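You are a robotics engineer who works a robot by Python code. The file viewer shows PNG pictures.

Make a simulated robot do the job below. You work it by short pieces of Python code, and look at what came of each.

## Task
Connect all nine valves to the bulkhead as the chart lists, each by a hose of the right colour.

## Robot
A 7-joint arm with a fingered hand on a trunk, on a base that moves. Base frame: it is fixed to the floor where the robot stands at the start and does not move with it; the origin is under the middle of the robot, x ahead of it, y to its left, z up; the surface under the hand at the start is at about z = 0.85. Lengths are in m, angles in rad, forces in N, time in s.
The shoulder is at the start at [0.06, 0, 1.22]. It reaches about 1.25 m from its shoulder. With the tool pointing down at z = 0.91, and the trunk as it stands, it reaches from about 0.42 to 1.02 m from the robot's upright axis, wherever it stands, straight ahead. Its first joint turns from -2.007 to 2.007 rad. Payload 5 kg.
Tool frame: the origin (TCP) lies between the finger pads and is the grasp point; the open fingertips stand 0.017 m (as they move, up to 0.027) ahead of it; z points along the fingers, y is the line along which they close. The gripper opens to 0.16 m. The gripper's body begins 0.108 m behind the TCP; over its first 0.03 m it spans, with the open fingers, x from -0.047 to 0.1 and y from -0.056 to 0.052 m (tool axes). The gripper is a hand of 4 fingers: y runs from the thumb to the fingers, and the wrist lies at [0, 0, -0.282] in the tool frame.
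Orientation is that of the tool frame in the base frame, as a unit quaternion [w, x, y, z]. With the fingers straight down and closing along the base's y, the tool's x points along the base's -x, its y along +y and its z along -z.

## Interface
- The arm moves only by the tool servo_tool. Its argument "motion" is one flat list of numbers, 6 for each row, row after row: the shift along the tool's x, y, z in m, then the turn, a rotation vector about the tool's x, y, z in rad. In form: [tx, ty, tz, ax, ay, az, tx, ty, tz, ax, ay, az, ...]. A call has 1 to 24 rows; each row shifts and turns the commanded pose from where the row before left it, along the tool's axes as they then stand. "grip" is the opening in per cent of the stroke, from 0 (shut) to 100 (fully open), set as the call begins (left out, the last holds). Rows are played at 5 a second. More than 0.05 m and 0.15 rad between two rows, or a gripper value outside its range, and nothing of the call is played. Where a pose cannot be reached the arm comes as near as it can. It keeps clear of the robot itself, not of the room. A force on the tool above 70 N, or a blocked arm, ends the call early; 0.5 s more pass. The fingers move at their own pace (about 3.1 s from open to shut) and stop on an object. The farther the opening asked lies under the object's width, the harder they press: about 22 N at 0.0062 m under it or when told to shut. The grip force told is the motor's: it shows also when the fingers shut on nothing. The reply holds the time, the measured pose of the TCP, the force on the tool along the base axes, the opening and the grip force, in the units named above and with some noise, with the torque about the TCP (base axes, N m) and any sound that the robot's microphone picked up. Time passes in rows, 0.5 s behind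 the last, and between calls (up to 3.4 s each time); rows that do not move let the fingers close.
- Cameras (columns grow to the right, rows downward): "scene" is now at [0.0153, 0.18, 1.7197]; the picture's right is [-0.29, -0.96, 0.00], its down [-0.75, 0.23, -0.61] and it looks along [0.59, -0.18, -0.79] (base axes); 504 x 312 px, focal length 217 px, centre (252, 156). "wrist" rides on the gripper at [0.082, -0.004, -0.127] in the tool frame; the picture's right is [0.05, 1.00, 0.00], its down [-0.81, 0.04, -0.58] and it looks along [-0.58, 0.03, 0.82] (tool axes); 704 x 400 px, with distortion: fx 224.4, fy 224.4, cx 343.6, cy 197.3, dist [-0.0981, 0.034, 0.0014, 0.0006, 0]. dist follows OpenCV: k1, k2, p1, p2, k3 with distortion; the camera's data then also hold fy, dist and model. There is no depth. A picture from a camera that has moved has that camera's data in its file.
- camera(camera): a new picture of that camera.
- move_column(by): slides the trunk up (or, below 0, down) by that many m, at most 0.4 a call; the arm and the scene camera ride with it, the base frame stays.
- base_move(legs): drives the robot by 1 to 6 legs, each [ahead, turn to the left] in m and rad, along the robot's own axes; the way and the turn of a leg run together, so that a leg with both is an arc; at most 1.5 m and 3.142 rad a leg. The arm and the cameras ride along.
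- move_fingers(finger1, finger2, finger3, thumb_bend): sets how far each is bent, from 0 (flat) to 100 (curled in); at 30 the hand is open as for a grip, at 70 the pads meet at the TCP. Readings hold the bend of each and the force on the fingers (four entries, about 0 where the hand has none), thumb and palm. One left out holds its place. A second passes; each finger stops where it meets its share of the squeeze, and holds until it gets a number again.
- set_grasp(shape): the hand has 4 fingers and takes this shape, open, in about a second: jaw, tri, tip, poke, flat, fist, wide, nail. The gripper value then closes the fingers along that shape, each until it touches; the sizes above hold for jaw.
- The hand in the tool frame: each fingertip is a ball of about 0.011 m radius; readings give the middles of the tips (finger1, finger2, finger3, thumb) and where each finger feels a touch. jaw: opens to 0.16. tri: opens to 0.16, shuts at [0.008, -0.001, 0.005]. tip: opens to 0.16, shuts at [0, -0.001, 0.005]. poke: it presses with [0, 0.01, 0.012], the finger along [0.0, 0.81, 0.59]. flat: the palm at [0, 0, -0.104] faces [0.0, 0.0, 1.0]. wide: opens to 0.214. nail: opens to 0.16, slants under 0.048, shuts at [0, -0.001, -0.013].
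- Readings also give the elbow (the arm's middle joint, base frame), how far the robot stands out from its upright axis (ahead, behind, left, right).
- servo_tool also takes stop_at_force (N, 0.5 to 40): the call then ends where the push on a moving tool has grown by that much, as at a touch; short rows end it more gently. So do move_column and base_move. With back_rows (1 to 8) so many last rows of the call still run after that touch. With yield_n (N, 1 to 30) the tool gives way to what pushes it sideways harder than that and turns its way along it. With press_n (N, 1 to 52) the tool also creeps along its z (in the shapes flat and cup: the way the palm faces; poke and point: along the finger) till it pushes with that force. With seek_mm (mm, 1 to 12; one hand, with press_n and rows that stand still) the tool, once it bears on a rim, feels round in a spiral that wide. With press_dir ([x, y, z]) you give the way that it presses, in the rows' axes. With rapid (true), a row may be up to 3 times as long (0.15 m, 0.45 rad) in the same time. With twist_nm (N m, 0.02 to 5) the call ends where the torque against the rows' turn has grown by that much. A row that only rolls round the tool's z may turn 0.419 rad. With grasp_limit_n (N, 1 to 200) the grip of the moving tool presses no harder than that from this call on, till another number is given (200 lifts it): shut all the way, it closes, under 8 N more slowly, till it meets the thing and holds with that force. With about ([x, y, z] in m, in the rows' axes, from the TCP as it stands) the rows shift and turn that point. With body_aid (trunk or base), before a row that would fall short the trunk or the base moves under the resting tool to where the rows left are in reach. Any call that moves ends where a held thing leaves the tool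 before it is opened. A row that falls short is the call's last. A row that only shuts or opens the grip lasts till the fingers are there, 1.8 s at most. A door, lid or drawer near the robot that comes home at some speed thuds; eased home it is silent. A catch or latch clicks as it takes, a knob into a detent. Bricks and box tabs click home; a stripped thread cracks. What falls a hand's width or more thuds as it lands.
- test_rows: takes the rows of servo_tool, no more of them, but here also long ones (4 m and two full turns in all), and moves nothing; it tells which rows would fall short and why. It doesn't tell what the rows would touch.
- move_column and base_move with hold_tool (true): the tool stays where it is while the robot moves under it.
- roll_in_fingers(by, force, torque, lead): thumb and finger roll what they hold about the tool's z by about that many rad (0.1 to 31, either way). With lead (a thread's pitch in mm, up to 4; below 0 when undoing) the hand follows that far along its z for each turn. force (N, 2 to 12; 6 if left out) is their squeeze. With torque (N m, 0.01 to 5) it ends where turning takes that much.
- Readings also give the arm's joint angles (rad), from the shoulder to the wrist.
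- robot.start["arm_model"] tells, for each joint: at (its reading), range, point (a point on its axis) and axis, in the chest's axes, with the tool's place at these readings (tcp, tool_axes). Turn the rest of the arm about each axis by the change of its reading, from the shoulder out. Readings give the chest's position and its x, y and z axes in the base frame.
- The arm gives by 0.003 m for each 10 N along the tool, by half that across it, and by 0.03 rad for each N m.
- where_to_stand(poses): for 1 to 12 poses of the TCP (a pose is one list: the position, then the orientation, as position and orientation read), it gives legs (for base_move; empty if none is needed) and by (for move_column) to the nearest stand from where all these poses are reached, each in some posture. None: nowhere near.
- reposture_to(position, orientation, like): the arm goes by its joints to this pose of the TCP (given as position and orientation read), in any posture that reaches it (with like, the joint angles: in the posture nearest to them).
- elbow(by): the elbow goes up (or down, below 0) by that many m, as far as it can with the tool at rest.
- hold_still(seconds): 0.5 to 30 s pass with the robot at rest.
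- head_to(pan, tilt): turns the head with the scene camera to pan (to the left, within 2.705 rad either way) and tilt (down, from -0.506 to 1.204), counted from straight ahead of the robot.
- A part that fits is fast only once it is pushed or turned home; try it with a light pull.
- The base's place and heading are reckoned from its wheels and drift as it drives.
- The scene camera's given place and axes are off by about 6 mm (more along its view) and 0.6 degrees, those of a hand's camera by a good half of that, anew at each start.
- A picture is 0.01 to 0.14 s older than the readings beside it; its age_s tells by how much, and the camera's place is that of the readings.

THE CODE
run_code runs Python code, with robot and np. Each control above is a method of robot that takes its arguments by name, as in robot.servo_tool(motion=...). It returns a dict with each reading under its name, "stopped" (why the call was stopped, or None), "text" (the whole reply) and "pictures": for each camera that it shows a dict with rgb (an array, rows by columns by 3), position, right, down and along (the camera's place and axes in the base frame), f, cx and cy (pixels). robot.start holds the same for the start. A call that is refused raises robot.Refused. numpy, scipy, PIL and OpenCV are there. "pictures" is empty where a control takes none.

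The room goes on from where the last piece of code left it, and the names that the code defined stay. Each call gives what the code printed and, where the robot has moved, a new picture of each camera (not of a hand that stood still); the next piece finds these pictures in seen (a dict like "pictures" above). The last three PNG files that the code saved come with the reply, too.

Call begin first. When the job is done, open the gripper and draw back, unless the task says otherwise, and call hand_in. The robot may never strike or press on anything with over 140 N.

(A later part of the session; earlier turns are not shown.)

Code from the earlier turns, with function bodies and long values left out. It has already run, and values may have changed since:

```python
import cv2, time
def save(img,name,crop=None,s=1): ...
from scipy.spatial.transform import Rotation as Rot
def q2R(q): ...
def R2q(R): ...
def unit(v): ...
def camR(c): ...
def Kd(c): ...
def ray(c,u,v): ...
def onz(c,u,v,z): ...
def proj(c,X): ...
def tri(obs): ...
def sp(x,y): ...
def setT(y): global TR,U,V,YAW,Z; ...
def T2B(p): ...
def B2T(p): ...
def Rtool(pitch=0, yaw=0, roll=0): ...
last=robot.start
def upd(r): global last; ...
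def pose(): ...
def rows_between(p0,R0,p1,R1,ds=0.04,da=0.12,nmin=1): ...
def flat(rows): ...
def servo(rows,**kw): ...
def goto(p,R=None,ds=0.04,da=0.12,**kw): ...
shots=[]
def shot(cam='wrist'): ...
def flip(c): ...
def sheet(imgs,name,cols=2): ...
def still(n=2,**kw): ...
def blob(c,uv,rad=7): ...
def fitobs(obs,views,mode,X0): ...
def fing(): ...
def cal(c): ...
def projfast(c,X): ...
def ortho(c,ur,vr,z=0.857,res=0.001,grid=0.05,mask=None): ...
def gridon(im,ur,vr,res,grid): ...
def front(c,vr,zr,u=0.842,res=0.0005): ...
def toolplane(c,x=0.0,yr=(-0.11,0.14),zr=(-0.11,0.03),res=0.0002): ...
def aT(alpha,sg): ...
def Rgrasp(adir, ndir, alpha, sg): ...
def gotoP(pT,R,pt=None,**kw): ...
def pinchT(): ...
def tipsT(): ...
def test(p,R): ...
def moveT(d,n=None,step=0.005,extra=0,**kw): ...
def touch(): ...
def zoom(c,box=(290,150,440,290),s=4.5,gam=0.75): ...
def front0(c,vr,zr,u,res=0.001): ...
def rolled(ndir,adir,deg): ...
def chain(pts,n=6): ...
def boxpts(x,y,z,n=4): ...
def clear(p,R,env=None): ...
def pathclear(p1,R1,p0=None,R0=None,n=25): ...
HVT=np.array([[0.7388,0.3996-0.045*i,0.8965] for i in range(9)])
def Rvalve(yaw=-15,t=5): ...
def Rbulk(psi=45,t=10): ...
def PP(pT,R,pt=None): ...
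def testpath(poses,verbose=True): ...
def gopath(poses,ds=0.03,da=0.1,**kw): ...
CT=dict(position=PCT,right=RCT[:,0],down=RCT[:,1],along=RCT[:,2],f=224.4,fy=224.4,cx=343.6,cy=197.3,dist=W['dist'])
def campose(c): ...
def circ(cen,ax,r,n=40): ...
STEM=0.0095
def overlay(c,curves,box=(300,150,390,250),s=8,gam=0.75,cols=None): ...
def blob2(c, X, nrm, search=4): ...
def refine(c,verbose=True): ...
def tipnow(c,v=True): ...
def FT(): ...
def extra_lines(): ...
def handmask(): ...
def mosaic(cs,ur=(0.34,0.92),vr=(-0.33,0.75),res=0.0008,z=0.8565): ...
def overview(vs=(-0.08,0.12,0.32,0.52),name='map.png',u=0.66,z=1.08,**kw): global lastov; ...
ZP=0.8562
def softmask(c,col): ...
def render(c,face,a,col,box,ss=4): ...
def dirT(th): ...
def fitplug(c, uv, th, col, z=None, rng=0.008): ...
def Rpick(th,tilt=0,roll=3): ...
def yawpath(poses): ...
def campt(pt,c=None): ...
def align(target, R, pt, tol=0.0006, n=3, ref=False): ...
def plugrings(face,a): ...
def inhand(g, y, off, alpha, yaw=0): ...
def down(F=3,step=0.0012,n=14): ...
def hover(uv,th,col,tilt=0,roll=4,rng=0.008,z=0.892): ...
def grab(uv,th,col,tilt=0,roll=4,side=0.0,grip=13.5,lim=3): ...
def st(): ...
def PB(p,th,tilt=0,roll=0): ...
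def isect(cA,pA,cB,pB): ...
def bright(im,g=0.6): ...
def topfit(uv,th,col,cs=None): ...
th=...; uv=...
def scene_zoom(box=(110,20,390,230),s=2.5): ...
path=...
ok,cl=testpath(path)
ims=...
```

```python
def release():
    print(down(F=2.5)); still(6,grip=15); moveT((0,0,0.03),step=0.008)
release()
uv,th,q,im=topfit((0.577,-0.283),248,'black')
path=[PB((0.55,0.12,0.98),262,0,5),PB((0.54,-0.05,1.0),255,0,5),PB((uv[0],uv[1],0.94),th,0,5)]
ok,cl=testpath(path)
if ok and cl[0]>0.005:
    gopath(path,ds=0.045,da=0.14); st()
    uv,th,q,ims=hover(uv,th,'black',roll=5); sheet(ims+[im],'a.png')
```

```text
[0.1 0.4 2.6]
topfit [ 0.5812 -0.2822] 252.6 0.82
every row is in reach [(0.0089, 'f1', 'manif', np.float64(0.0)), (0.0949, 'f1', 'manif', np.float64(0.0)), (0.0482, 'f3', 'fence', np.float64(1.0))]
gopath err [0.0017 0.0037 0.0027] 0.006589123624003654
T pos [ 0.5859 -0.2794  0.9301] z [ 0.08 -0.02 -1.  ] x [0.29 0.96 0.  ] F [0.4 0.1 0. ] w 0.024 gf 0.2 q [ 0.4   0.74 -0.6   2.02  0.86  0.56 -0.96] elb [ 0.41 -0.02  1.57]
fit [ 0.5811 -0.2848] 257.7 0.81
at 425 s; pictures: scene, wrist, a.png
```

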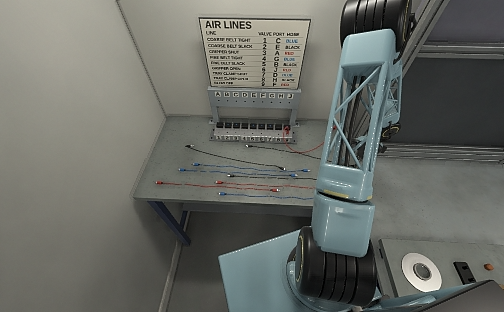

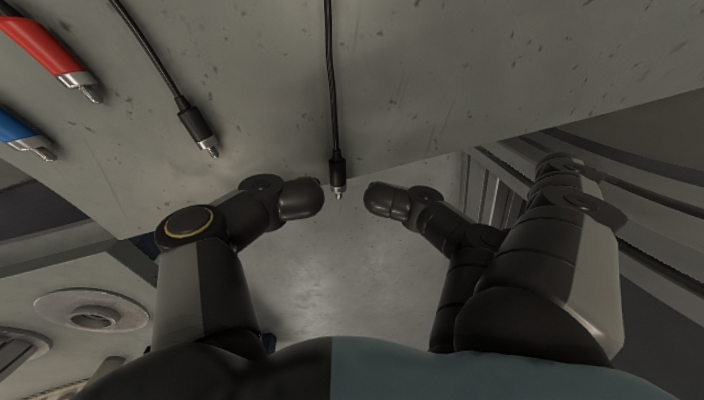

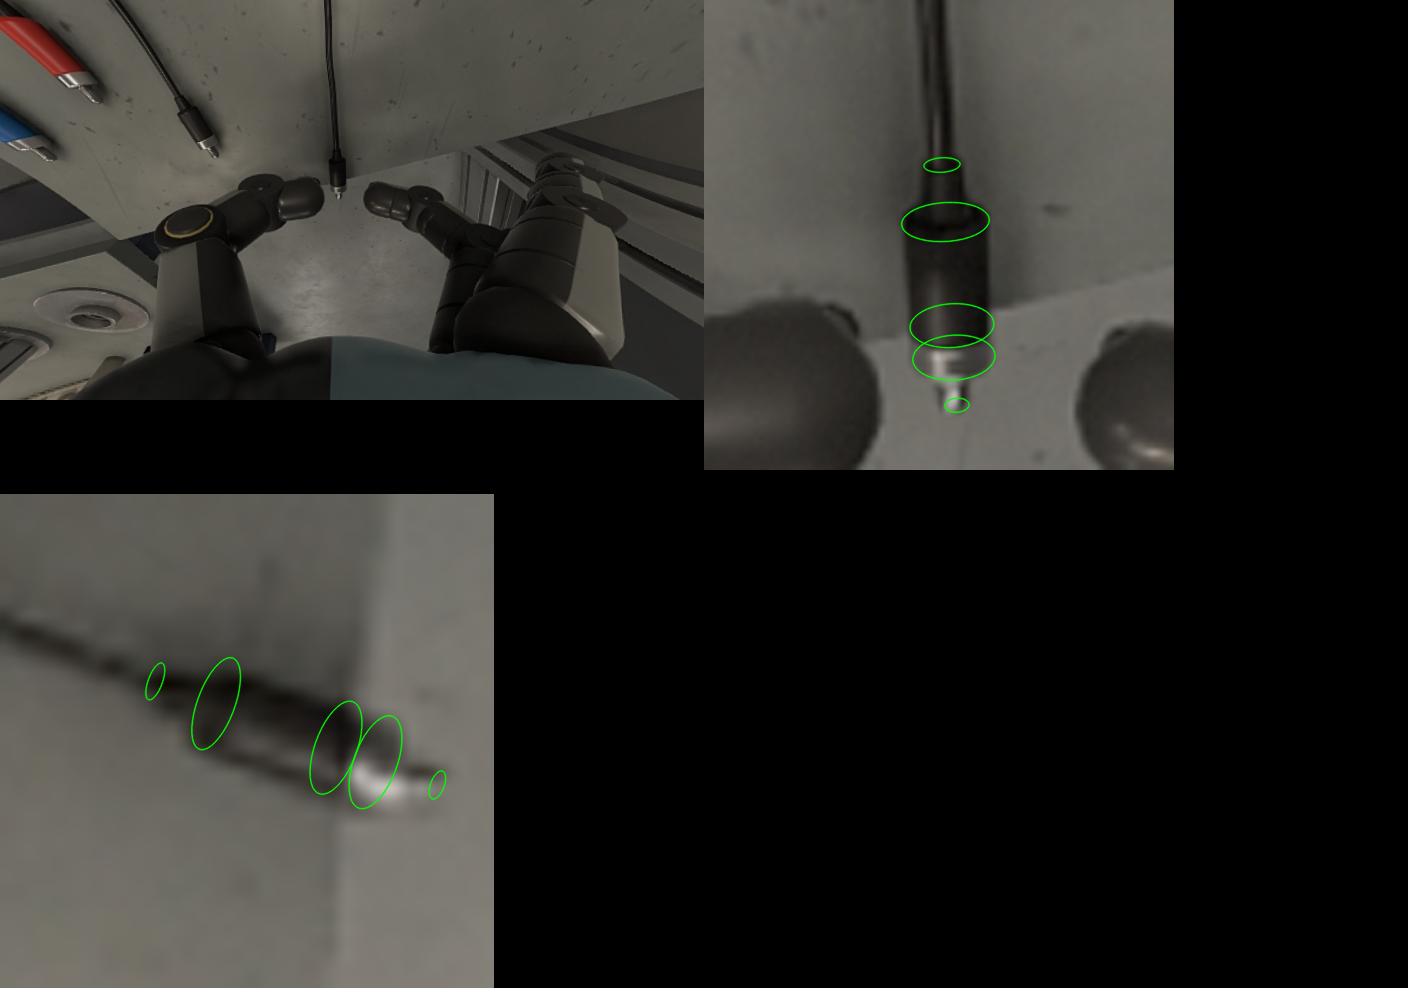

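```python
ok,ims=grab(uv,th,'black',roll=5); sheet(ims,'b.png',4); st()
if ok:
    path=[PB((0.53,-0.30,0.90),250,0,3),PB((0.46,-0.33,0.93),245)]
    o,cl=testpath(path)
    if o:
        gopath(path,ds=0.015); st()
        sheet([shot()['rgb'],scene_zoom()],'a.png')
```

```text
down [ 0.5825 -0.2845  0.862 ] [0.2 0.4 5.4]
    touch: [-, -, -, [0.0001, -0.0234, -0.0019]]
shut 0.008 [0.0, 2.5, 0.0, 0.0, 6.2, 0.0] [-0.7  0.3  4.5]
    touch: [-, [-0.0003, 0.0053, -0.0083], -, [-0.0005, -0.0141, -0.0052]]
squeeze [0.0, 19.1, 0.1, 0.1, 19.1, 0.1]
fingers w 0.12 bend [9.0, 74.0, 6.0, 59.0] tips [[0.0295, 0.1142, -0.0057], [0.0007, 0.012, -0.0108], [-0.03, 0.1198, -0.0114], [0.0001, -0.0162, -0.0128]] ff [0.1, 19.0, 0.0, 0.1, 19.0, 0.0] gf 18.8
    touch: [-, [0.0004, 0.0049, -0.001], -, [0.0004, -0.0082, -0.0007]]
T pos [ 0.587  -0.2855  0.8644] z [ 0.09 -0.02 -1.  ] x [0.21 0.98 0.  ] F [-0.2 -0.2  0.4] w 0.12 gf 18.8 q [ 0.51  0.83 -0.48  2.    0.93  0.46 -1.12] elb [ 0.44 -0.06  1.53]
every row is in reach [(0.0144, 'th', 'table', np.float64(0.0)), (0.0379, 'th', 'table', np.float64(0.0))]
T pos [ 0.4614 -0.3302  0.9178] z [-0. -0. -1.] x [ 0.42  0.91 -0.01] F [0.8 0.2 0.5] w 0.1191 gf 19.1 q [ 0.52  0.73 -0.66  2.14  0.86  0.56 -1.03] elb [ 0.4  -0.06  1.58]
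at 442 s; pictures: scene, wrist, b.png, a.png
```

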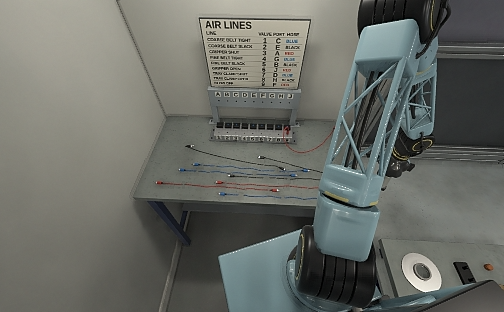

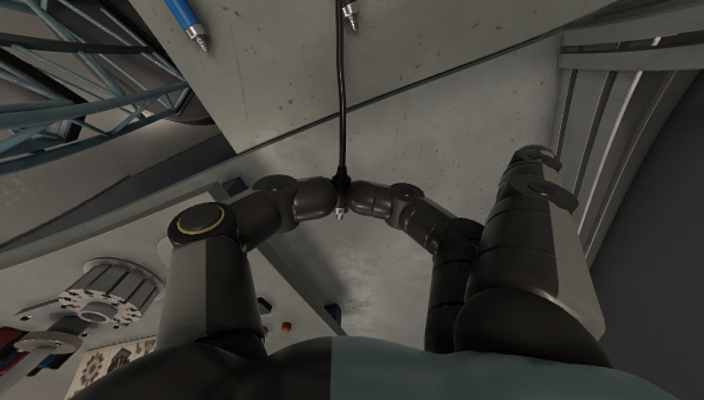

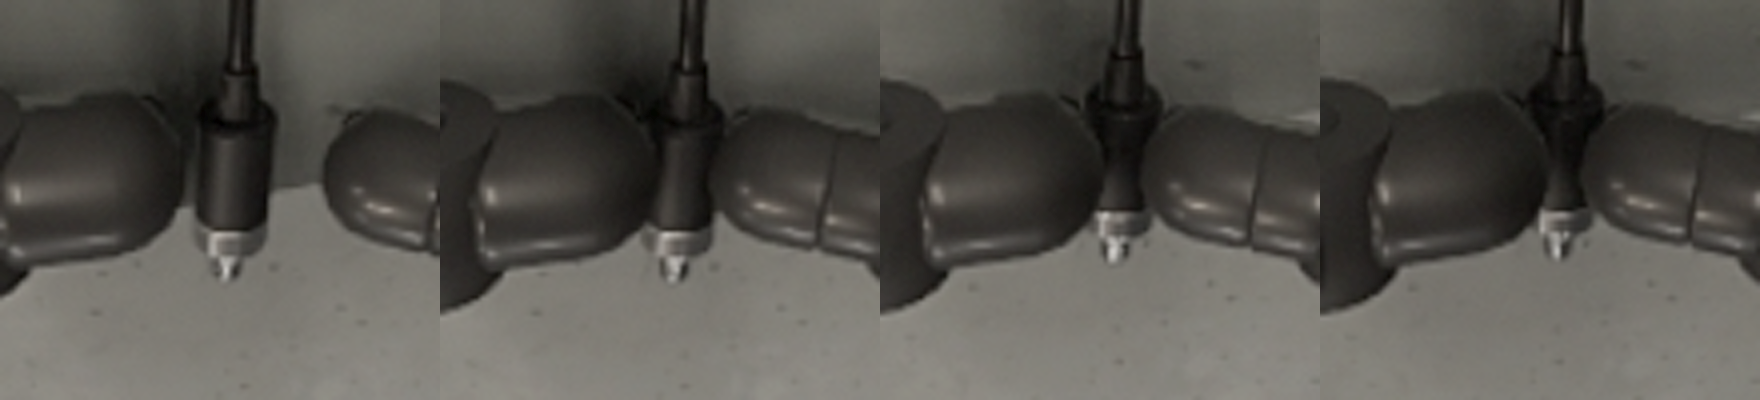

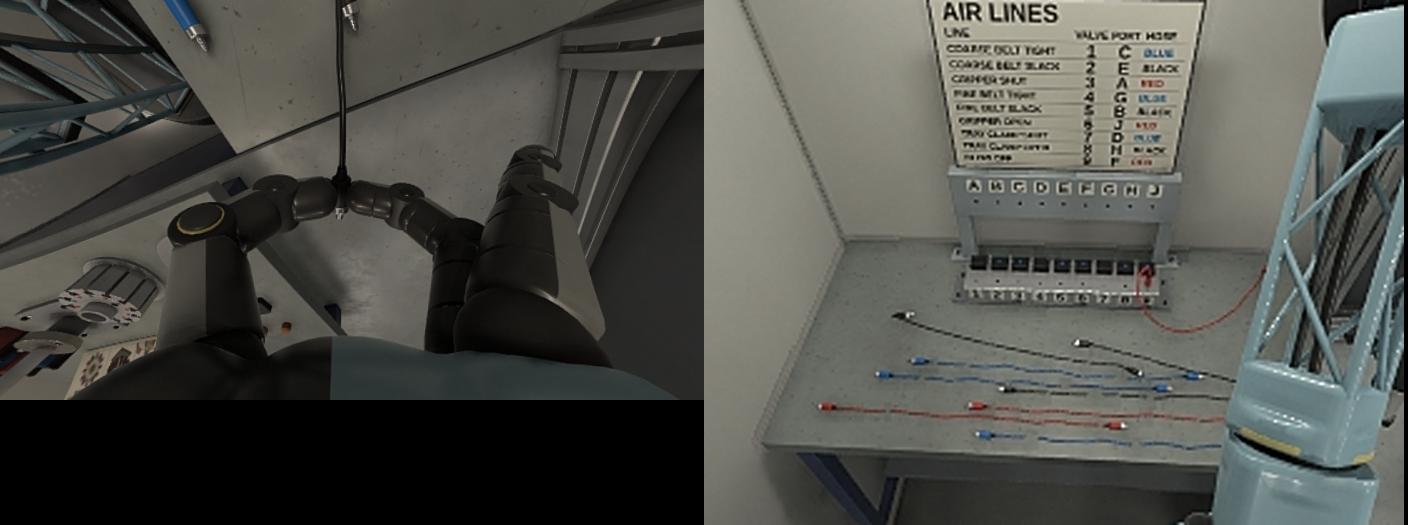

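```python
path=[PB((0.50,-0.28,1.08),250),PB((0.54,-0.17,1.27),250),PB((0.56,-0.08,1.43),250)]
o,cl=testpath(path)
if o:
    gopath(path,ds=0.025); st()
    path=[PB((0.55,-0.12,1.44),180),PB((0.545,-0.155,1.44),118)]
    o,cl=testpath(path)
    if o:
        gopath(path,ds=0.02,da=0.1); upd(robot.hold_still(seconds=2)); st()
        sheet([shot()['rgb'],scene_zoom()],'a.png')
        Rv=Rvalve(-18,12)
        path=[PB((0.55,-0.14,1.33),118),PB((0.58,-0.06,1.2),118),PP((0.65,0.05,1.08),Rpick(125,30,0)),PP((0.72,0.095,1.0),Rv)]
        testpath(path)
```

```text
every row is in reach [(0.0737, 'th', 'table', np.float64(0.0)), (0.1212, 'f3', 'fence', np.float64(0.46)), (0.1355, 'f3', 'fence', np.float64(0.0))]
T pos [ 0.5609 -0.0823  1.4175] z [ 0.  0. -1.] x [0.35 0.94 0.  ] F [-0.3 -0.1 -0.5] w 0.1197 gf 19.0 q [-0.51  0.04 -1.1   1.7   0.04  1.42  0.11] elb [0.11 0.03 1.73]
every row is in reach [(0.1699, 'f1', 'fence', np.float64(0.67)), (0.176, 'cam', 'fence', np.float64(1.0))]
T pos [ 0.5446 -0.1542  1.4281] z [-0. -0. -1.] x [ 0.46 -0.89 -0.  ] F [-0.4 -0.  -0.7] w 0.1203 gf 19.2 q [-0.62  0.14 -1.45  1.67  0.14  1.46  2.16] elb [0.14 0.06 1.72]
every row is in reach [(0.1757, 'cam', 'fence', np.float64(0.0)), (0.1826, 'cam', 'fence', np.float64(0.0)), (0.0922, 'wrist', 'chart', np.float64(1.0)), (0.0901, 'f3', 'manif', np.float64(1.0))]
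at 458 s; pictures: scene, wrist, a.png
```

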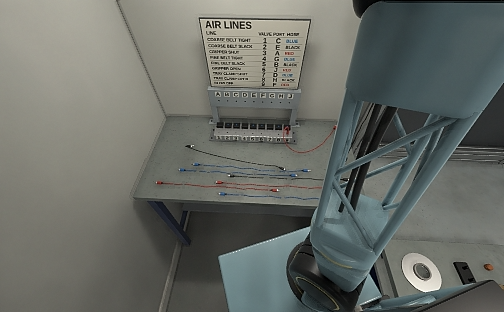

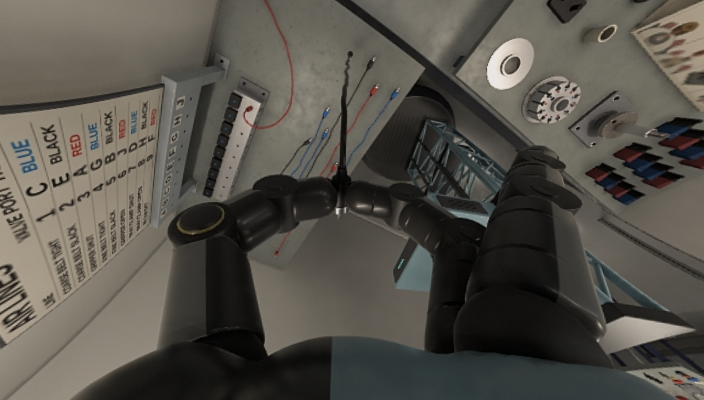

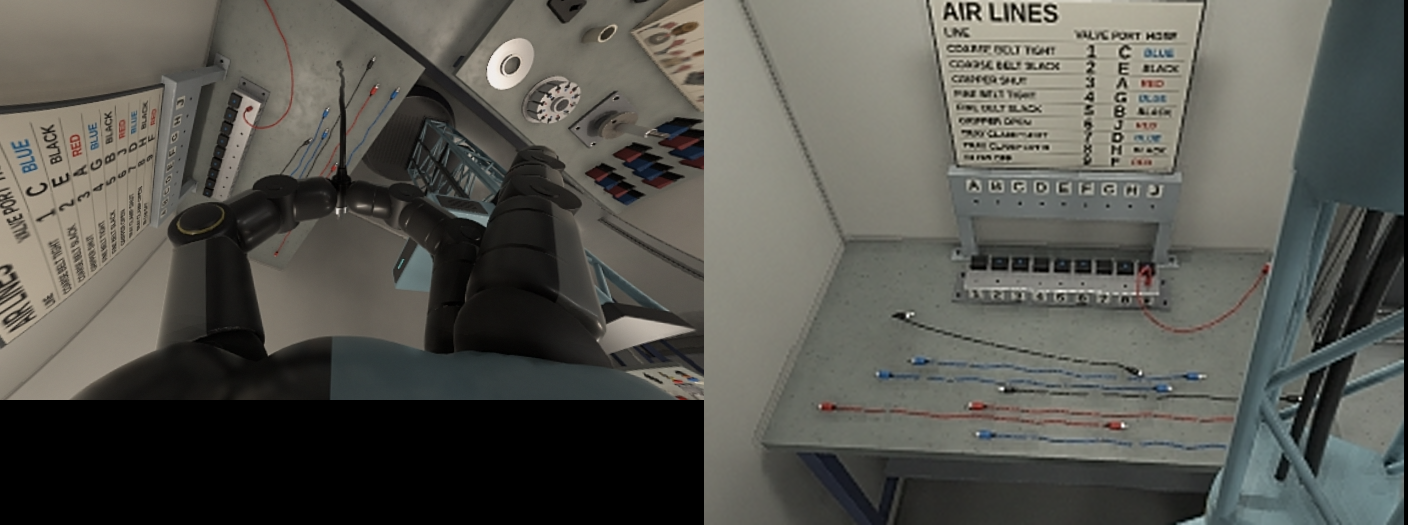

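```python
path=[PB((0.535,-0.19,1.41),118),PB((0.55,-0.13,1.35),118),PB((0.57,-0.05,1.25),118),PP((0.63,0.05,1.10),Rpick(125,30,0)),PP((0.70,0.11,1.02),Rv)]
o,cl=testpath(path)
if o:
    ims=[]
    gopath(path[:1]); upd(robot.hold_still(seconds=2))
    gopath(path[1:3],ds=0.015); st(); ims+=[shot()['rgb']]
    gopath(path[3:4],ds=0.02); st(); ims+=[shot()['rgb']]
    gopath(path[4:],ds=0.02); st(); ims+=[shot()['rgb'],scene_zoom()]
    sheet(ims,'a.png')
```

```text
every row is in reach [(0.1641, 'cam', 'fence', np.float64(1.0)), (0.1641, 'cam', 'fence', np.float64(0.0)), (0.1898, 'cam', 'fence', np.float64(0.0)), (0.1099, 'wrist', 'chart', np.float64(1.0)), (0.1099, 'wrist', 'chart', np.float64(0.0))]
T pos [ 0.5709 -0.0514  1.2364] z [ 0. -0. -1.] x [ 0.47 -0.88  0.  ] F [-1.2  0.3 -0.5] w 0.1204 gf 19.3 q [-0.61  0.31 -1.29  1.99  0.34  1.08  2.18] elb [0.18 0.13 1.7 ]
T pos [0.625  0.0511 1.0976] z [-0.29  0.41 -0.87] x [ 0.5  -0.71 -0.5 ] F [-0.5 -0.9  0.3] w 0.1205 gf 19.0 q [-0.1   0.69 -0.81  1.79  0.78  1.43  1.84] elb [0.38 0.14 1.59]
T pos [0.7041 0.1063 1.0189] z [ 0.93 -0.3  -0.21] x [ 0.2  -0.06  0.98] F [-0.3  0.8 -0.5] w 0.1205 gf 19.2 q [-0.49  0.88 -0.46  2.36  0.76 -1.14  1.86] elb [0.34 0.32 1.51]
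at 479 s; pictures: scene, wrist, a.png
```

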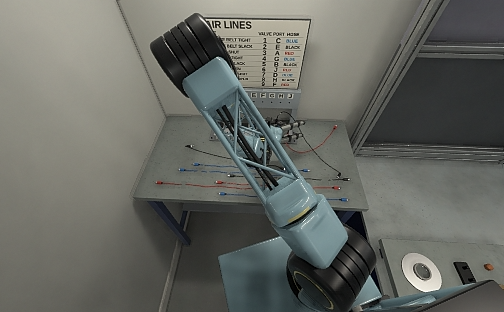

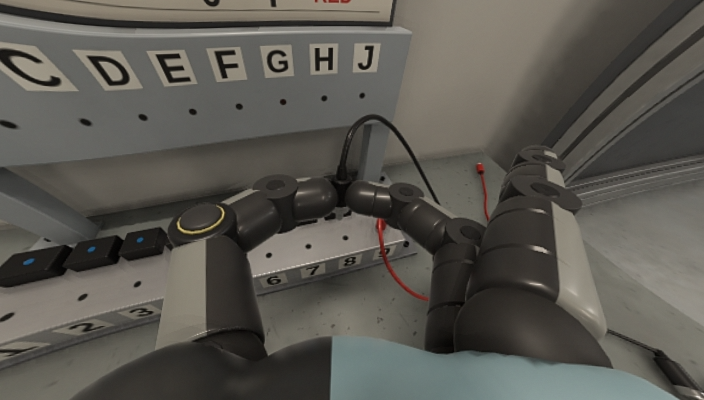

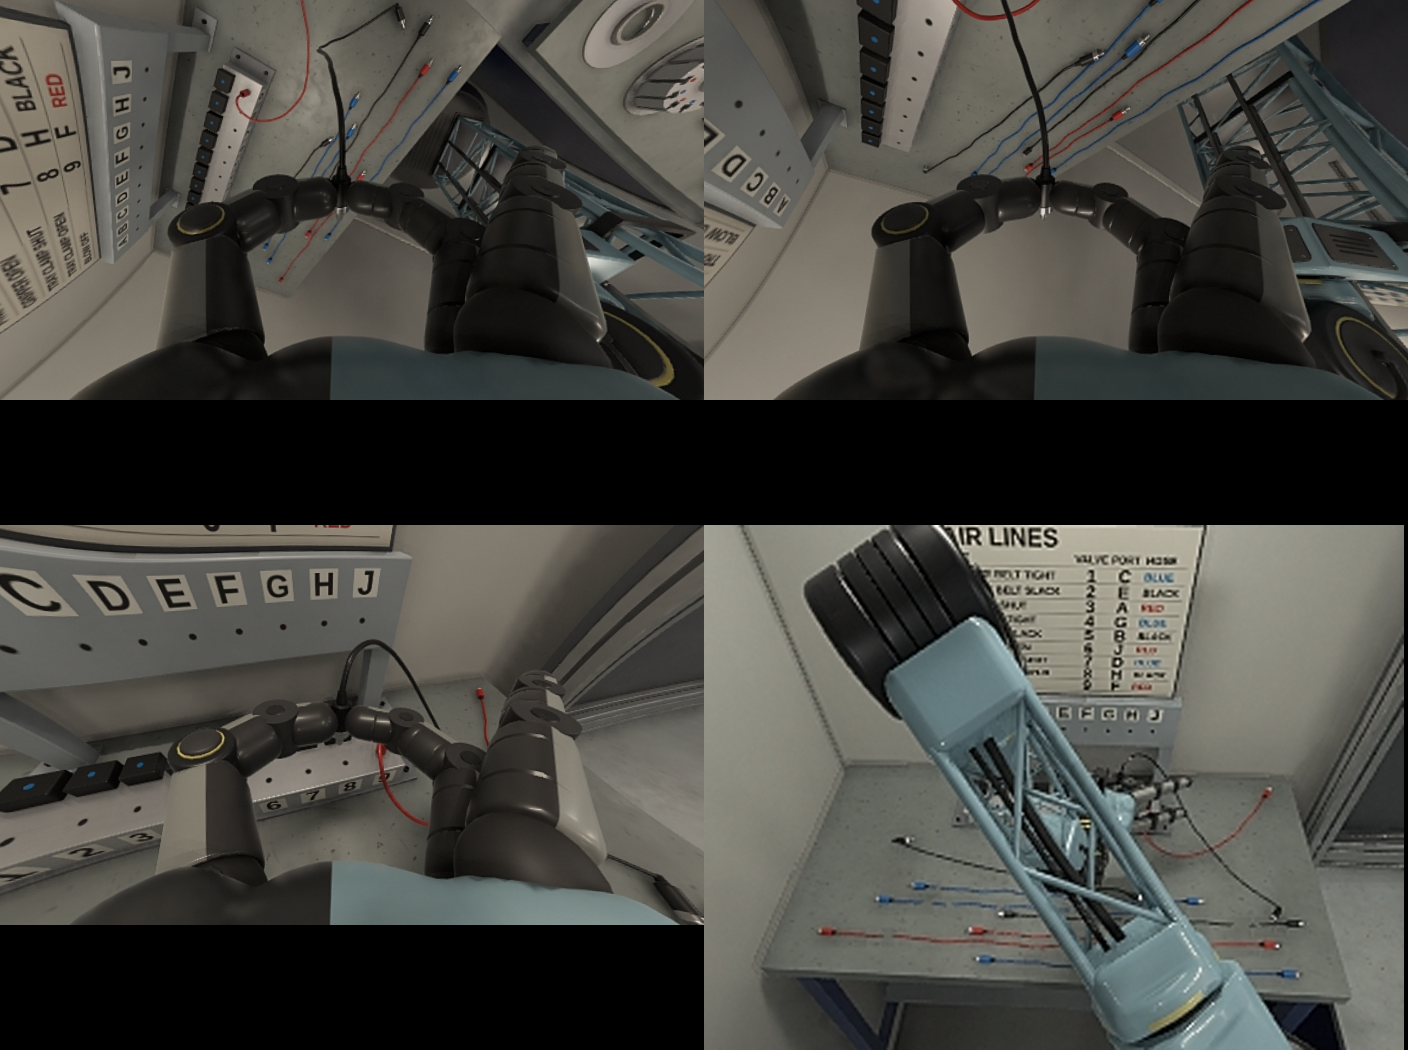

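```python
wl=[c for c in shots if c['rgb'].shape[1]==704]
for c in wl[-14:]: print(c['id'],B2T(c['tp']))
def rowb(c,col,x0=339,lo=198,hi=219):
    f=c['rgb'][:,x0-2:x0+3].astype(float)
    if col=='black': p=np.log(f.mean(2).mean(1)+5)
    else:
        m=f.mean(1)+4; p=-(m.max(1)-m.min(1))/m.max(1)
    d=np.diff(p); k=lo+np.argmax(d[lo:hi]); w=np.clip(d[k-1:k+2],0,None)
    return k+0.5+(w*np.array([-1,0,1])).sum()/w.sum()
from scipy.optimize import brentq
def brow(xf,z,y=-0.002): return projfast(CT,np.array([xf+0.006,y,z-0.0066]))[1]
def inhand_est(cd,ch,col):
    p,R=campose(cd); z0=(ZP-p[2]-R[2,1]*-0.002)/R[2,2]
    r0,r1=rowb(cd,col),rowb(ch,col)
    xf=brentq(lambda x:brow(x,z0)-r0,-0.04,0.0); z1=brentq(lambda z:brow(xf,z)-r1,-0.03,0.03)
    print('rows',round(r0,1),round(r1,1),'z0',round(z0,4),'face x',round(xf,4),'z held',round(z1,4))
    return xf,z1
```

```text
159 [0.6107 0.3099 1.009 ]
160 [0.5768 0.1387 0.8631]
162 [ 0.5833 -0.2862  0.8786]
163 [ 0.5837 -0.2858  0.8788]
164 [ 0.5835 -0.2834  0.8577]
165 [ 0.584  -0.285   0.8501]
166 [ 0.5837 -0.2852  0.8498]
167 [ 0.587  -0.2854  0.8646]
168 [ 0.587  -0.2855  0.8644]
169 [ 0.4614 -0.3302  0.9178]
171 [ 0.5446 -0.1542  1.4281]
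173 [ 0.5709 -0.0514  1.2364]
174 [0.625  0.0511 1.0976]
175 [0.7041 0.1063 1.0189]
at 479 s; pictures: none, as the robot has not moved
```

```python
print('first plug',rowb(shots[58],'red'), brentq(lambda z:brow(-0.018,z)-rowb(shots[58],'red'),-0.03,0.03))
xf,z1=inhand_est(shots[165],shots[168],'black'); inhand_est(shots[166],shots[175],'black')
TIP=np.array([xf-STEM,-0.002,z1])
def show_tip(c,hole,nrm,s=6):
    cr=refine(c,False); a=np.array([-1.,0,0])
    cur=[proj(CT,r) for r in plugrings(TIP-a*STEM,a)]+[proj(cr,circ(T2B(hole),nrm,0.0033))]
    return [overlay(c,[],(290,155,390,245),s),overlay(c,cur,(290,155,390,245),s)]
H=HVT[7]
path=[PP(H+[-0.005,0.04,0.05],Rv,TIP),PP(H+[0,0.03,0.012],Rv,TIP),PP(H+[0,0,0.008],Rv,TIP)]
o,cl=testpath(path)
if o:
    gopath(path,ds=0.012,stop_at_force=6); print(FT())
    c,e=align(H+[0,0,0.004],Rv,TIP,tol=0.0005,n=3,ref=True); print(e,FT()); print(tipnow(c)-H)
    sheet(show_tip(c,H,Z),'a.png')
```

```text
first plug 209.97778739856375 -0.003976698543124659
rows 212.5 207.4 z0 -0.007 face x -0.0177 z held -0.0015
rows 212.5 206.6 z0 -0.0073 face x -0.0175 z held -0.001
every row is in reach [(0.0526, 'f3', 'manif', np.float64(1.0)), (0.0255, 'th', 'sol', np.float64(1.0)), (0.023, 'th', 'sol', np.float64(1.0))]
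[-0.3 -1.2  0.7]
[ 0.0002  0.0004 -0.0001] [ 0.6 -1.   0.3]
refine 45 res 0.11 d [-0.0002  0.0004 -0.0005] [-0.0003  0.001   0.0004]
[-0.0002 -0.0004  0.0041]
at 490 s; pictures: scene, wrist, a.png
```

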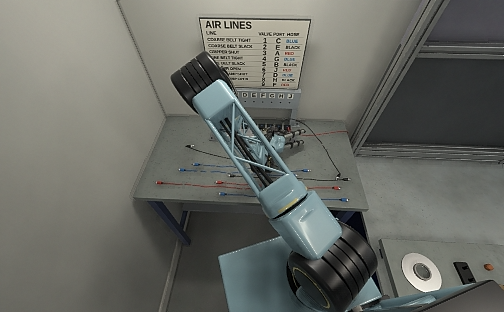

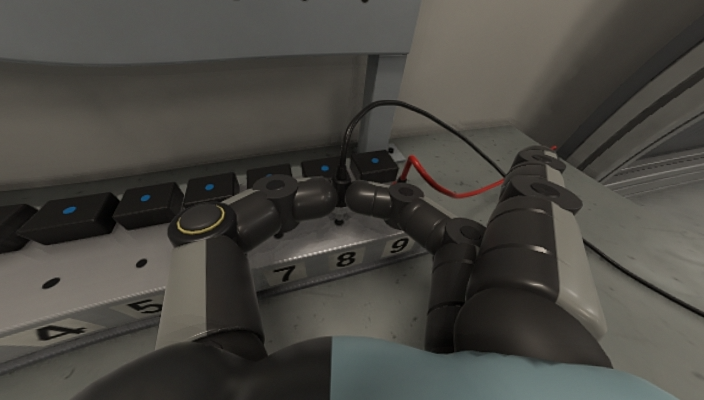

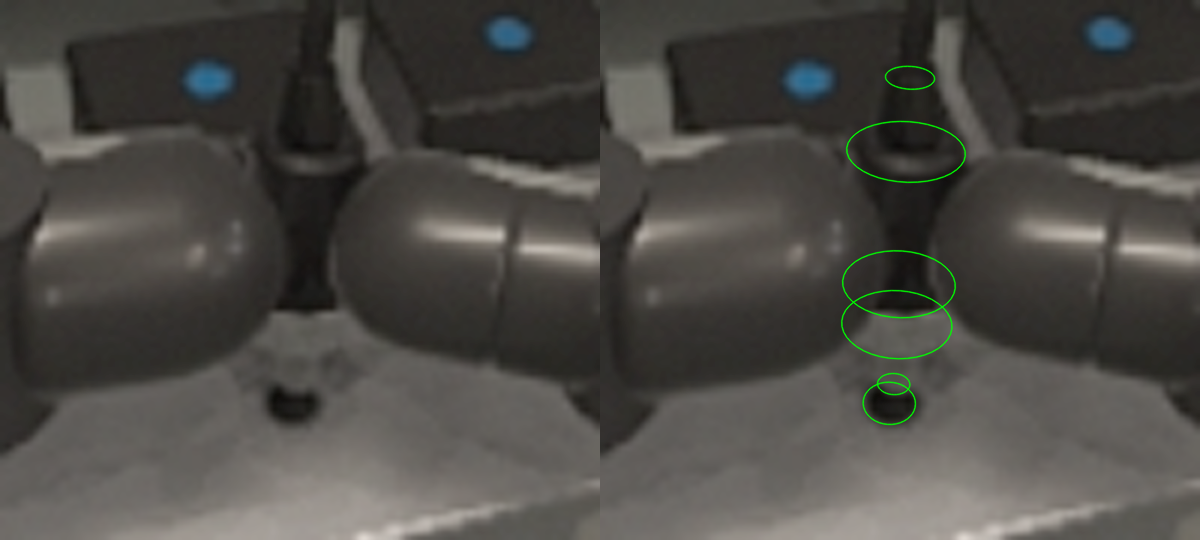

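```python
def insert(H,d,maxF=17,n=20,step=0.0013,bias=np.zeros(3),pics=(),gain=0.00015):
    d=np.array(d,float); ims=[]; snapped=False; depth=-1
    for i in range(n):
        F=FT(); Fl=F-d*(F@d)
        mv=d*step+np.clip(Fl*gain*(np.linalg.norm(Fl)>1.2),-0.0008,0.0008)+(bias if depth>0.002 else 0)
        moveT(mv,n=1,extra=2)
        c=shot(); t=tipnow(c,False)-H; depth=t@d; ex=extra_lines()
        print(i,(t*1000).round(1),FT(),[last['finger forces'][k] for k in (0,1,2,4,5)],ex)
        if i in pics: ims.append(overlay(c,[],(290,155,390,245),5))
        if any('snap' in l for l in ex): snapped=True
        if snapped or -(FT()@d)>maxF or depth>0.0135 or last.get('stopped'): break
    ims.append(overlay(c,[],(290,155,390,245),5))
    return snapped,ims
sn,ims=insert(H,(0,0,-1),pics=(3,6,9)); sheet(ims,'a.png'); touch()
```

```text
0 [-0.2  0.1  2.7] [-0.2  0.  -0.1] [0.1, 19.0, 0.0, 18.9, 0.1] []
1 [0.5 0.7 0.9] [-0.1  0.4  0.1] [0.1, 19.0, 0.0, 18.9, 0.0] []
2 [0.4 0.5 0. ] [-0.  -0.1 -0.1] [0.1, 19.0, 0.1, 19.0, 0.0] []
3 [ 0.6  0.5 -1.7] [ 0.  -0.8  0.4] [0.1, 18.7, 0.0, 17.7, 0.0] []
4 [ 0.5  0.2 -2.2] [ 0.3 -1.   1.9] [0.0, 19.8, 0.0, 18.4, 0.0] []
5 [ 0.5  0.3 -3.4] [-0.3 -0.6  3.4] [0.1, 19.9, 0.0, 18.9, 0.0] []
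6 [ 0.5  0.2 -3.7] [-0.3 -0.6  7.2] [0.0, 20.2, 0.1, 19.4, 0.1] []
7 [ 0.2 -0.  -4.2] [ 0.3 -0.3 10. ] [0.0, 20.5, 0.1, 19.8, 0.0] []
8 [-0.1  0.2 -7.1] [-0.1 -0.7 10.3] [0.0, 20.9, 0.0, 19.9, 0.0] []
9 [ 0.1  0.1 -7.3] [-1.4 -0.6 11. ] [0.1, 21.2, 0.0, 19.7, 0.0] []
10 [-0.2  0.1 -8.7] [-0.2 -0.3 12.1] [0.0, 20.9, 0.1, 23.2, 0.0] []
11 [-0.2  0.1 -8.7] [ 0.6 -0.4 13.2] [0.0, 20.9, 0.1, 24.0, 0.0] []
12 [-0.2  0.1 -8.8] [ 0.2 -0.3 16.5] [0.1, 21.1, 0.0, 25.3, 0.1] []
13 [-0.6 -0.2 -8.8] [ 0.4  0.2 18.9] [0.0, 21.2, 0.1, 26.8, 0.1] []
    touch: [-, [0.0009, 0.0031, -0.0029], -, [-0.0001, -0.0083, -0.0011]]
at 519 s; pictures: scene, wrist, a.png
```

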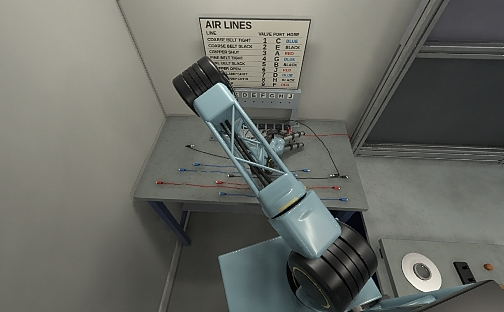

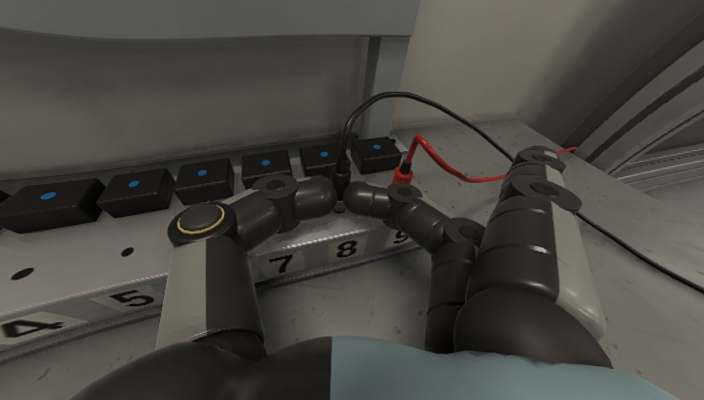

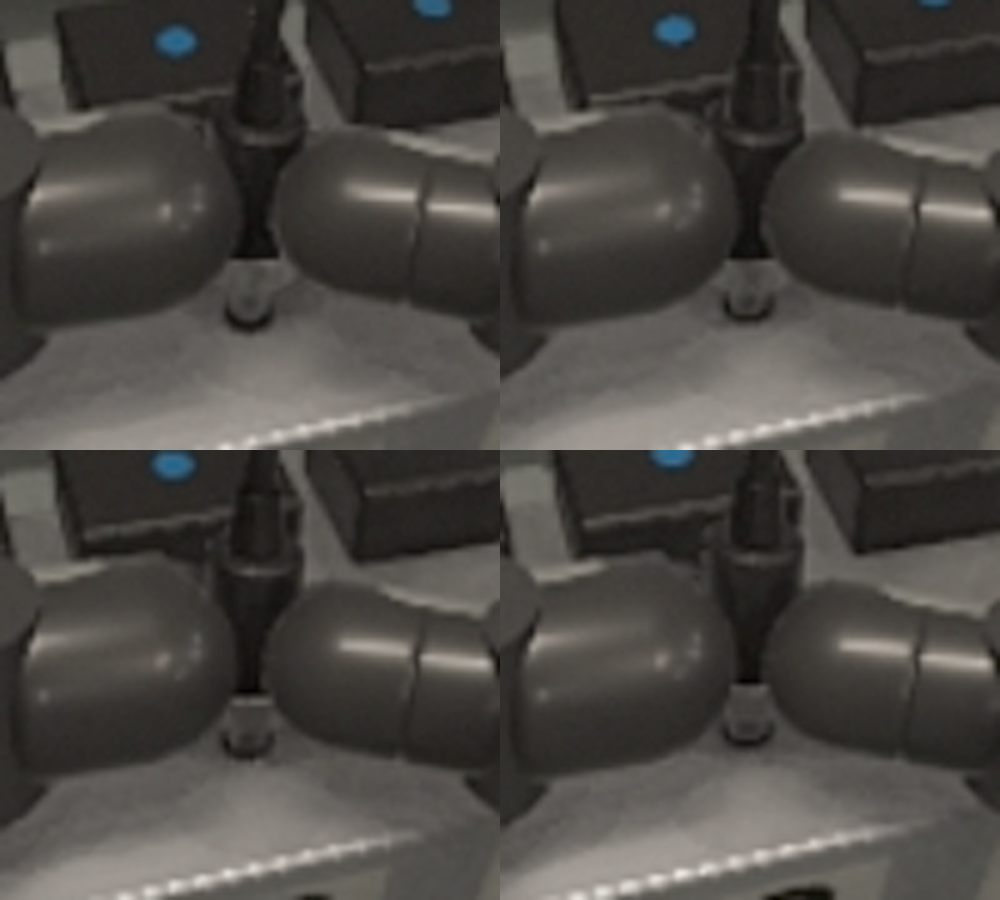

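```python
while FT()[2]>3: moveT((0,0,0.0015),n=1,extra=2)
print(FT()); c=shot(); print(tipnow(c)-H)
p,R=campose(refine(c,False)); piv=(T2B(H+[0,0,-0.002])-p)@R; print(piv)
rows=[[0,0,0,0,0,0]]
R2=Rvalve(-18,4); rv=Rot.from_matrix(R.T@R2).as_rotvec(); print(rv)
for i in range(4):
    servo([[0,0,0]+list(rv/4),[0]*6,[0]*6],about=[float(x) for x in piv]); print(FT(),last['moment'])
c=shot(); print(tipnow(c)-H); ims=[overlay(c,[],(290,155,390,245),5)]
for i in range(4):
    moveT((0,0,-0.001),n=1,extra=2); c=shot(); print(((tipnow(c,False)-H)*1000).round(1),FT(),extra_lines())
    if FT()[2]>8: break
ims+=[overlay(c,[],(290,155,390,245),5)]; sheet(ims,'a.png'); touch()
```

```text
[-2.3 -0.6 -1.8]
refine 5 res 0.01 d [ 0.     -0.0002 -0.0002] [-0.0004  0.0003 -0.0003]
[-0.0009  0.0002 -0.0102]
[-0.019  -0.0021 -0.0024]
[0.0035 0.141  0.0023]
[-1.7 -0.9 -3.9] [-0.03, 0.02, 0.01]
[-2.4 -0.3 -0.7] [0.01, 0.04, 0.02]
[-1.7 -0.4  2.6] [0.0, 0.02, -0.01]
[-1.2 -0.6  0.5] [-0.03, 0.02, 0.0]
refine 5 res 0.03 d [ 0.0005 -0.0003  0.0002] [-0.0004 -0.0008 -0.0009]
[ 0.     -0.0006 -0.0081]
[ 0.2 -0.7 -8.4] [-1.7  0.5  3.2] []
[-0.1 -1.1 -8.2] [-3.1 -0.4  5. ] []
[-0.1 -0.9 -9.7] [-2.8 -0.5  6.2] []
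[ -0.1  -0.9 -10.2] [-2.9 -0.6  7.9] []
    touch: [-, [-0.0015, 0.0035, -0.0015], -, [0.0004, -0.0074, -0.0015]]
at 538 s; pictures: scene, wrist, a.png
```

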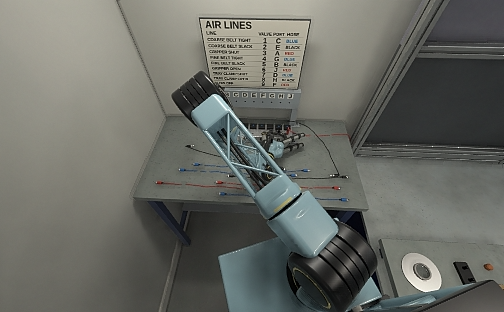

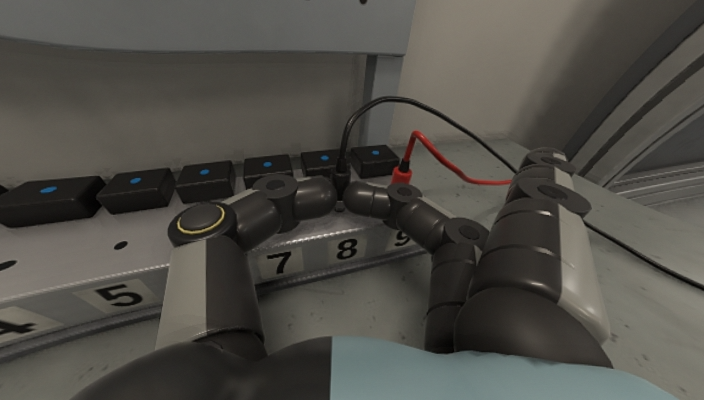

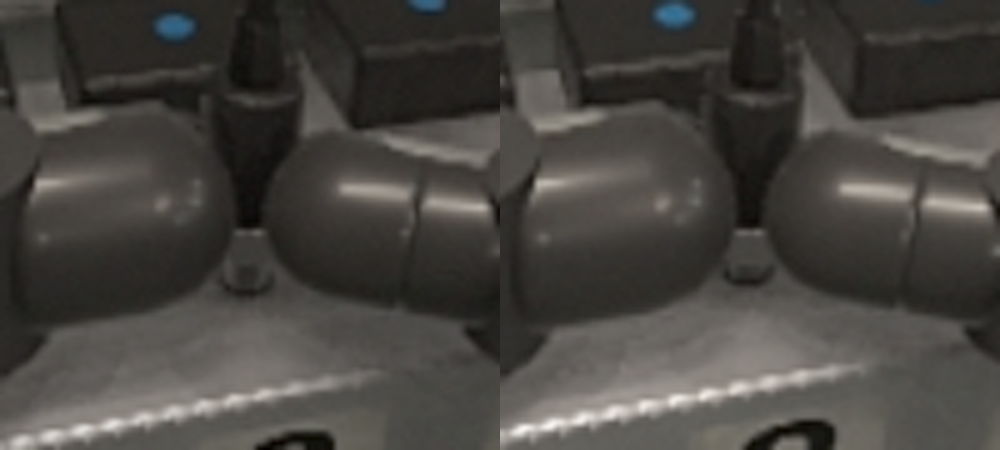

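```python
while FT()[2]>2: moveT((-0.0004,0,0.001),n=1,extra=2)
print(FT()); still(6,grip=15); c=shot(); print(tipnow(c)-H,FT())
cr=refine(c,False)
ims=[overlay(c,[],(290,145,390,245),6)]
for dep in [0.005]:
    ims.append(overlay(c,[proj(cr,r) for r in plugrings(T2B(H+[0,0,STEM-dep]),-Z)],(290,145,390,245),6))
sheet(ims,'a.png')
```

```text
[-0.2 -0.6  0.4]
refine 58 res 0.2 d [ 0.0016  0.001  -0.0001] [-0.0031  0.      0.0079]
[ 0.0021  0.0002 -0.0111] [-0.2 -0.1  0.4]
at 547 s; pictures: scene, wrist, a.png
```

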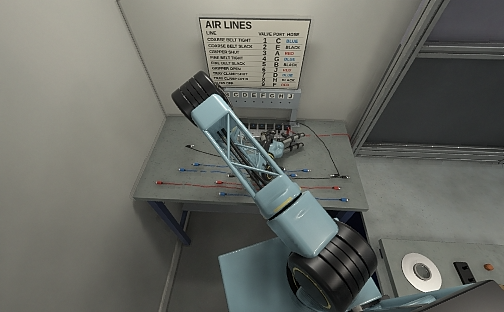

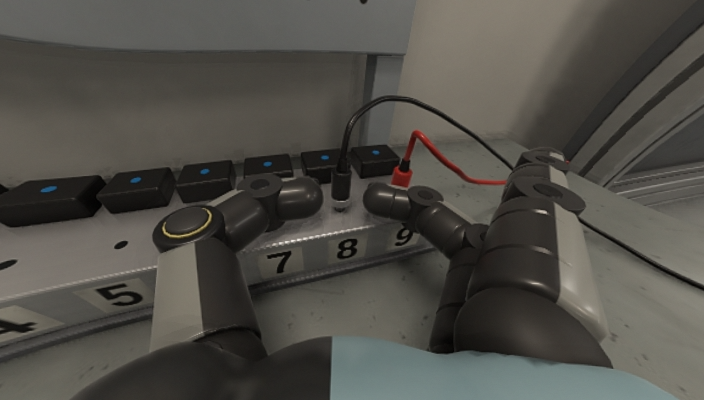

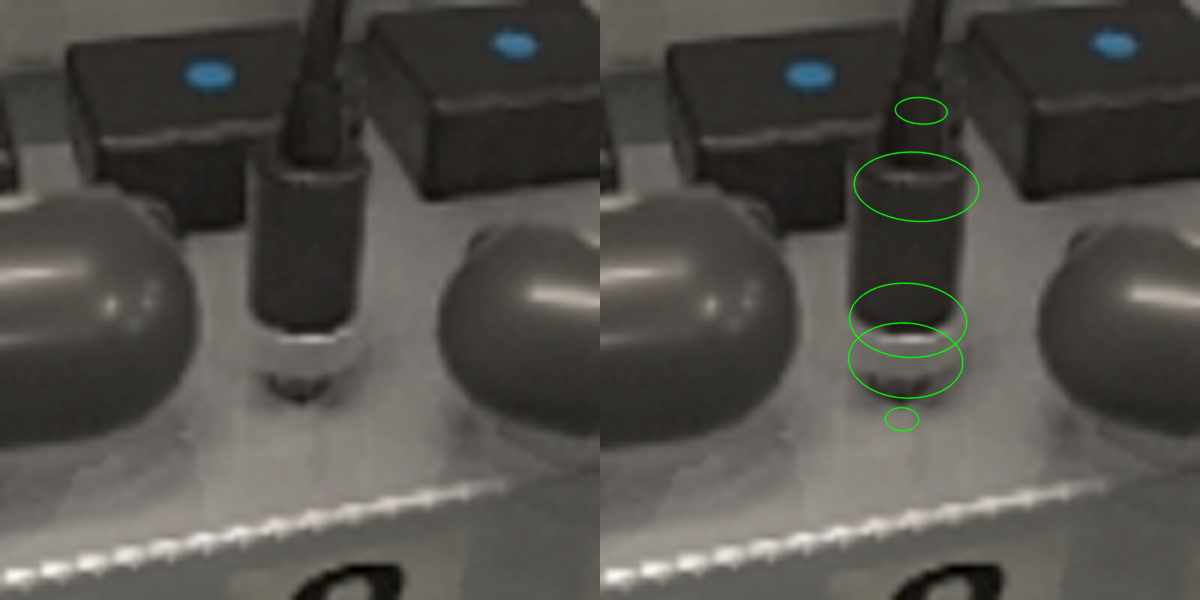

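```python
DEEP=np.array([0,-0.002,-0.0105])
R3=Rvalve(-23,8)
tgt=H+[0,0,0.0065+0.018]
p,R=campose(c); print(B2T(p+R@DEEP)-tgt)
still(3,grip=13)
c,e=align(tgt,R3,DEEP,tol=0.0007,n=2); print(e,FT()); ims=[overlay(c,[],(290,145,390,245),5)]
still(8,grip=0,grasp_limit_n=200); fing(); touch(); print(FT())
upd(robot.move_fingers(finger1=0,finger3=0)); fing(); touch(); print(FT())
ims+=[overlay(shot(),[],(290,145,390,245),5)]; sheet(ims,'a.png')
```

```text
[-0.0065  0.0008 -0.008 ]
[0.0015 0.0002 0.0006] [0.7 0.2 0.6]
nail w 0.0034 bend [24.0, 74.0, 18.0, 59.0] tips [[0.0298, 0.0979, 0.0041], [-0.0007, 0.0109, -0.0116], [-0.031, 0.1032, 0.0027], [-0.0004, -0.0161, -0.014]] ff [0.0, 17.6, 0.1, 0.1, 18.1, 0.0] gf 22.0
    touch: [-, [-0.0042, 0.0039, -0.0058], -, [-0.003, -0.0075, -0.0047]]
[-0.3  0.3  0.2]
fingers w 0.1278 bend [3.0, 74.0, 10.0, 59.0] tips [[0.0293, 0.1235, -0.013], [-0.0007, 0.0109, -0.0116], [-0.0302, 0.1138, -0.0056], [-0.0004, -0.0161, -0.014]] ff [0.0, 17.8, 0.0, 0.0, 18.3, 0.0] gf 18.3
    touch: [-, [-0.0039, 0.0039, -0.0047], -, [-0.0024, -0.0074, -0.005]]
[-0.4  0.1  0.4]
at 555 s; pictures: scene, wrist, a.png
```

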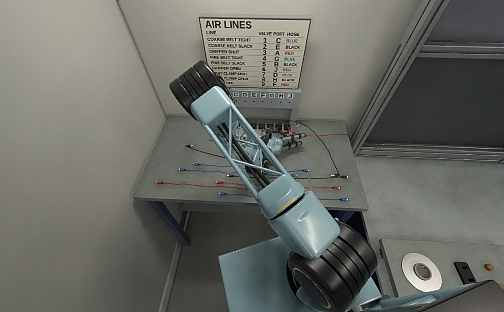

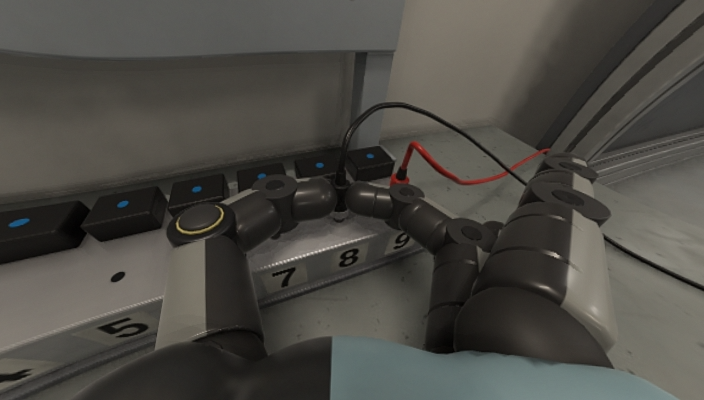

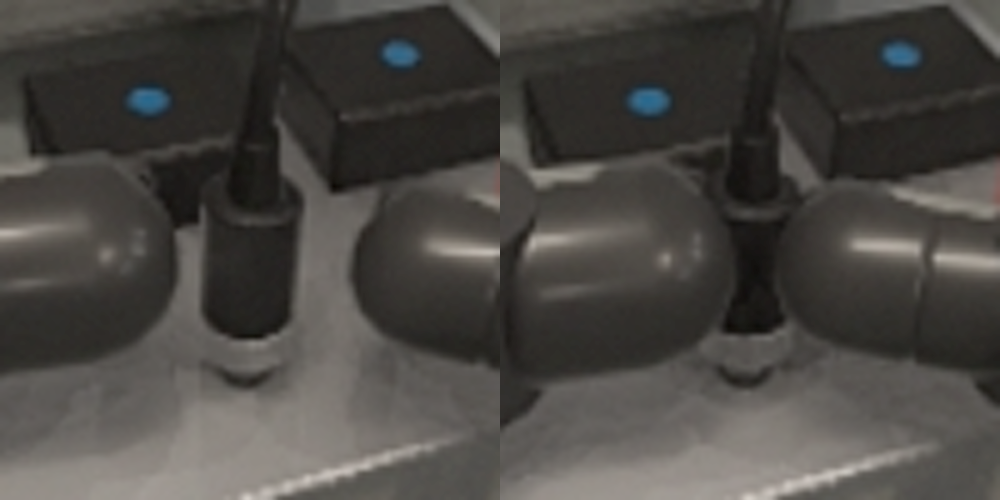

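```python
c=shot(); G=np.array([-0.002,-0.002,-0.004])
p,R=campose(c); print('grip pt - hole',B2T(p+R@G)-H, rowb(c,'black'))
for i in range(3):
    e=(H-campt(G))*[1,1,0]
    moveT(e*0.6,n=1,extra=2); print(e,FT())
ims=[overlay(shot(),[],(290,145,390,245),5)]
TIP=np.array([-0.030,-0.002,-0.004])
sn,im2=insert(H,(0,0,-1),pics=(3,)); sheet(ims+im2,'a.png',3); touch()
```

```text
grip pt - hole [ 0.0041 -0.0027  0.0212] 211.26185207422998
[-0.0041  0.0027 -0.    ] [ 3.8 -1.8  0.7]
[-0.003   0.0017 -0.    ] [ 6.2 -2.9  2.5]
[-0.0022  0.0024 -0.    ] [ 6.5 -4.3  3.4]
0 [-1.8  1.3 -6.8] [ 5.5 -3.8  5.8] [0.0, 20.9, 0.1, 20.9, 0.1] []
1 [-1.4  1.  -7.2] [ 3.6 -2.2  7.6] [0.0, 19.6, 0.0, 19.1, 0.0] []
2 [-0.5  1.4 -8.6] [ 3.3 -1.6  9.7] [0.1, 18.8, 0.0, 18.7, 0.0] []
3 [-0.7  1.4 -9. ] [ 3.8 -1.6 11.7] [0.0, 19.1, 0.1, 19.5, 0.0] []
4 [ -1.    0.7 -10.3] [ 2.4 -1.4  8.8] [0.1, 19.1, 0.0, 18.5, 0.0] []
5 [ -0.5   1.1 -12. ] [ 2.2 -0.4  9. ] [0.0, 18.2, 0.1, 18.6, 0.0] ['heard: snap']
    touch: [-, [-0.0045, 0.0039, -0.0038], -, [-0.0035, -0.0069, -0.0043]]
    heard: snap
at 568 s; pictures: scene, wrist, a.png
```

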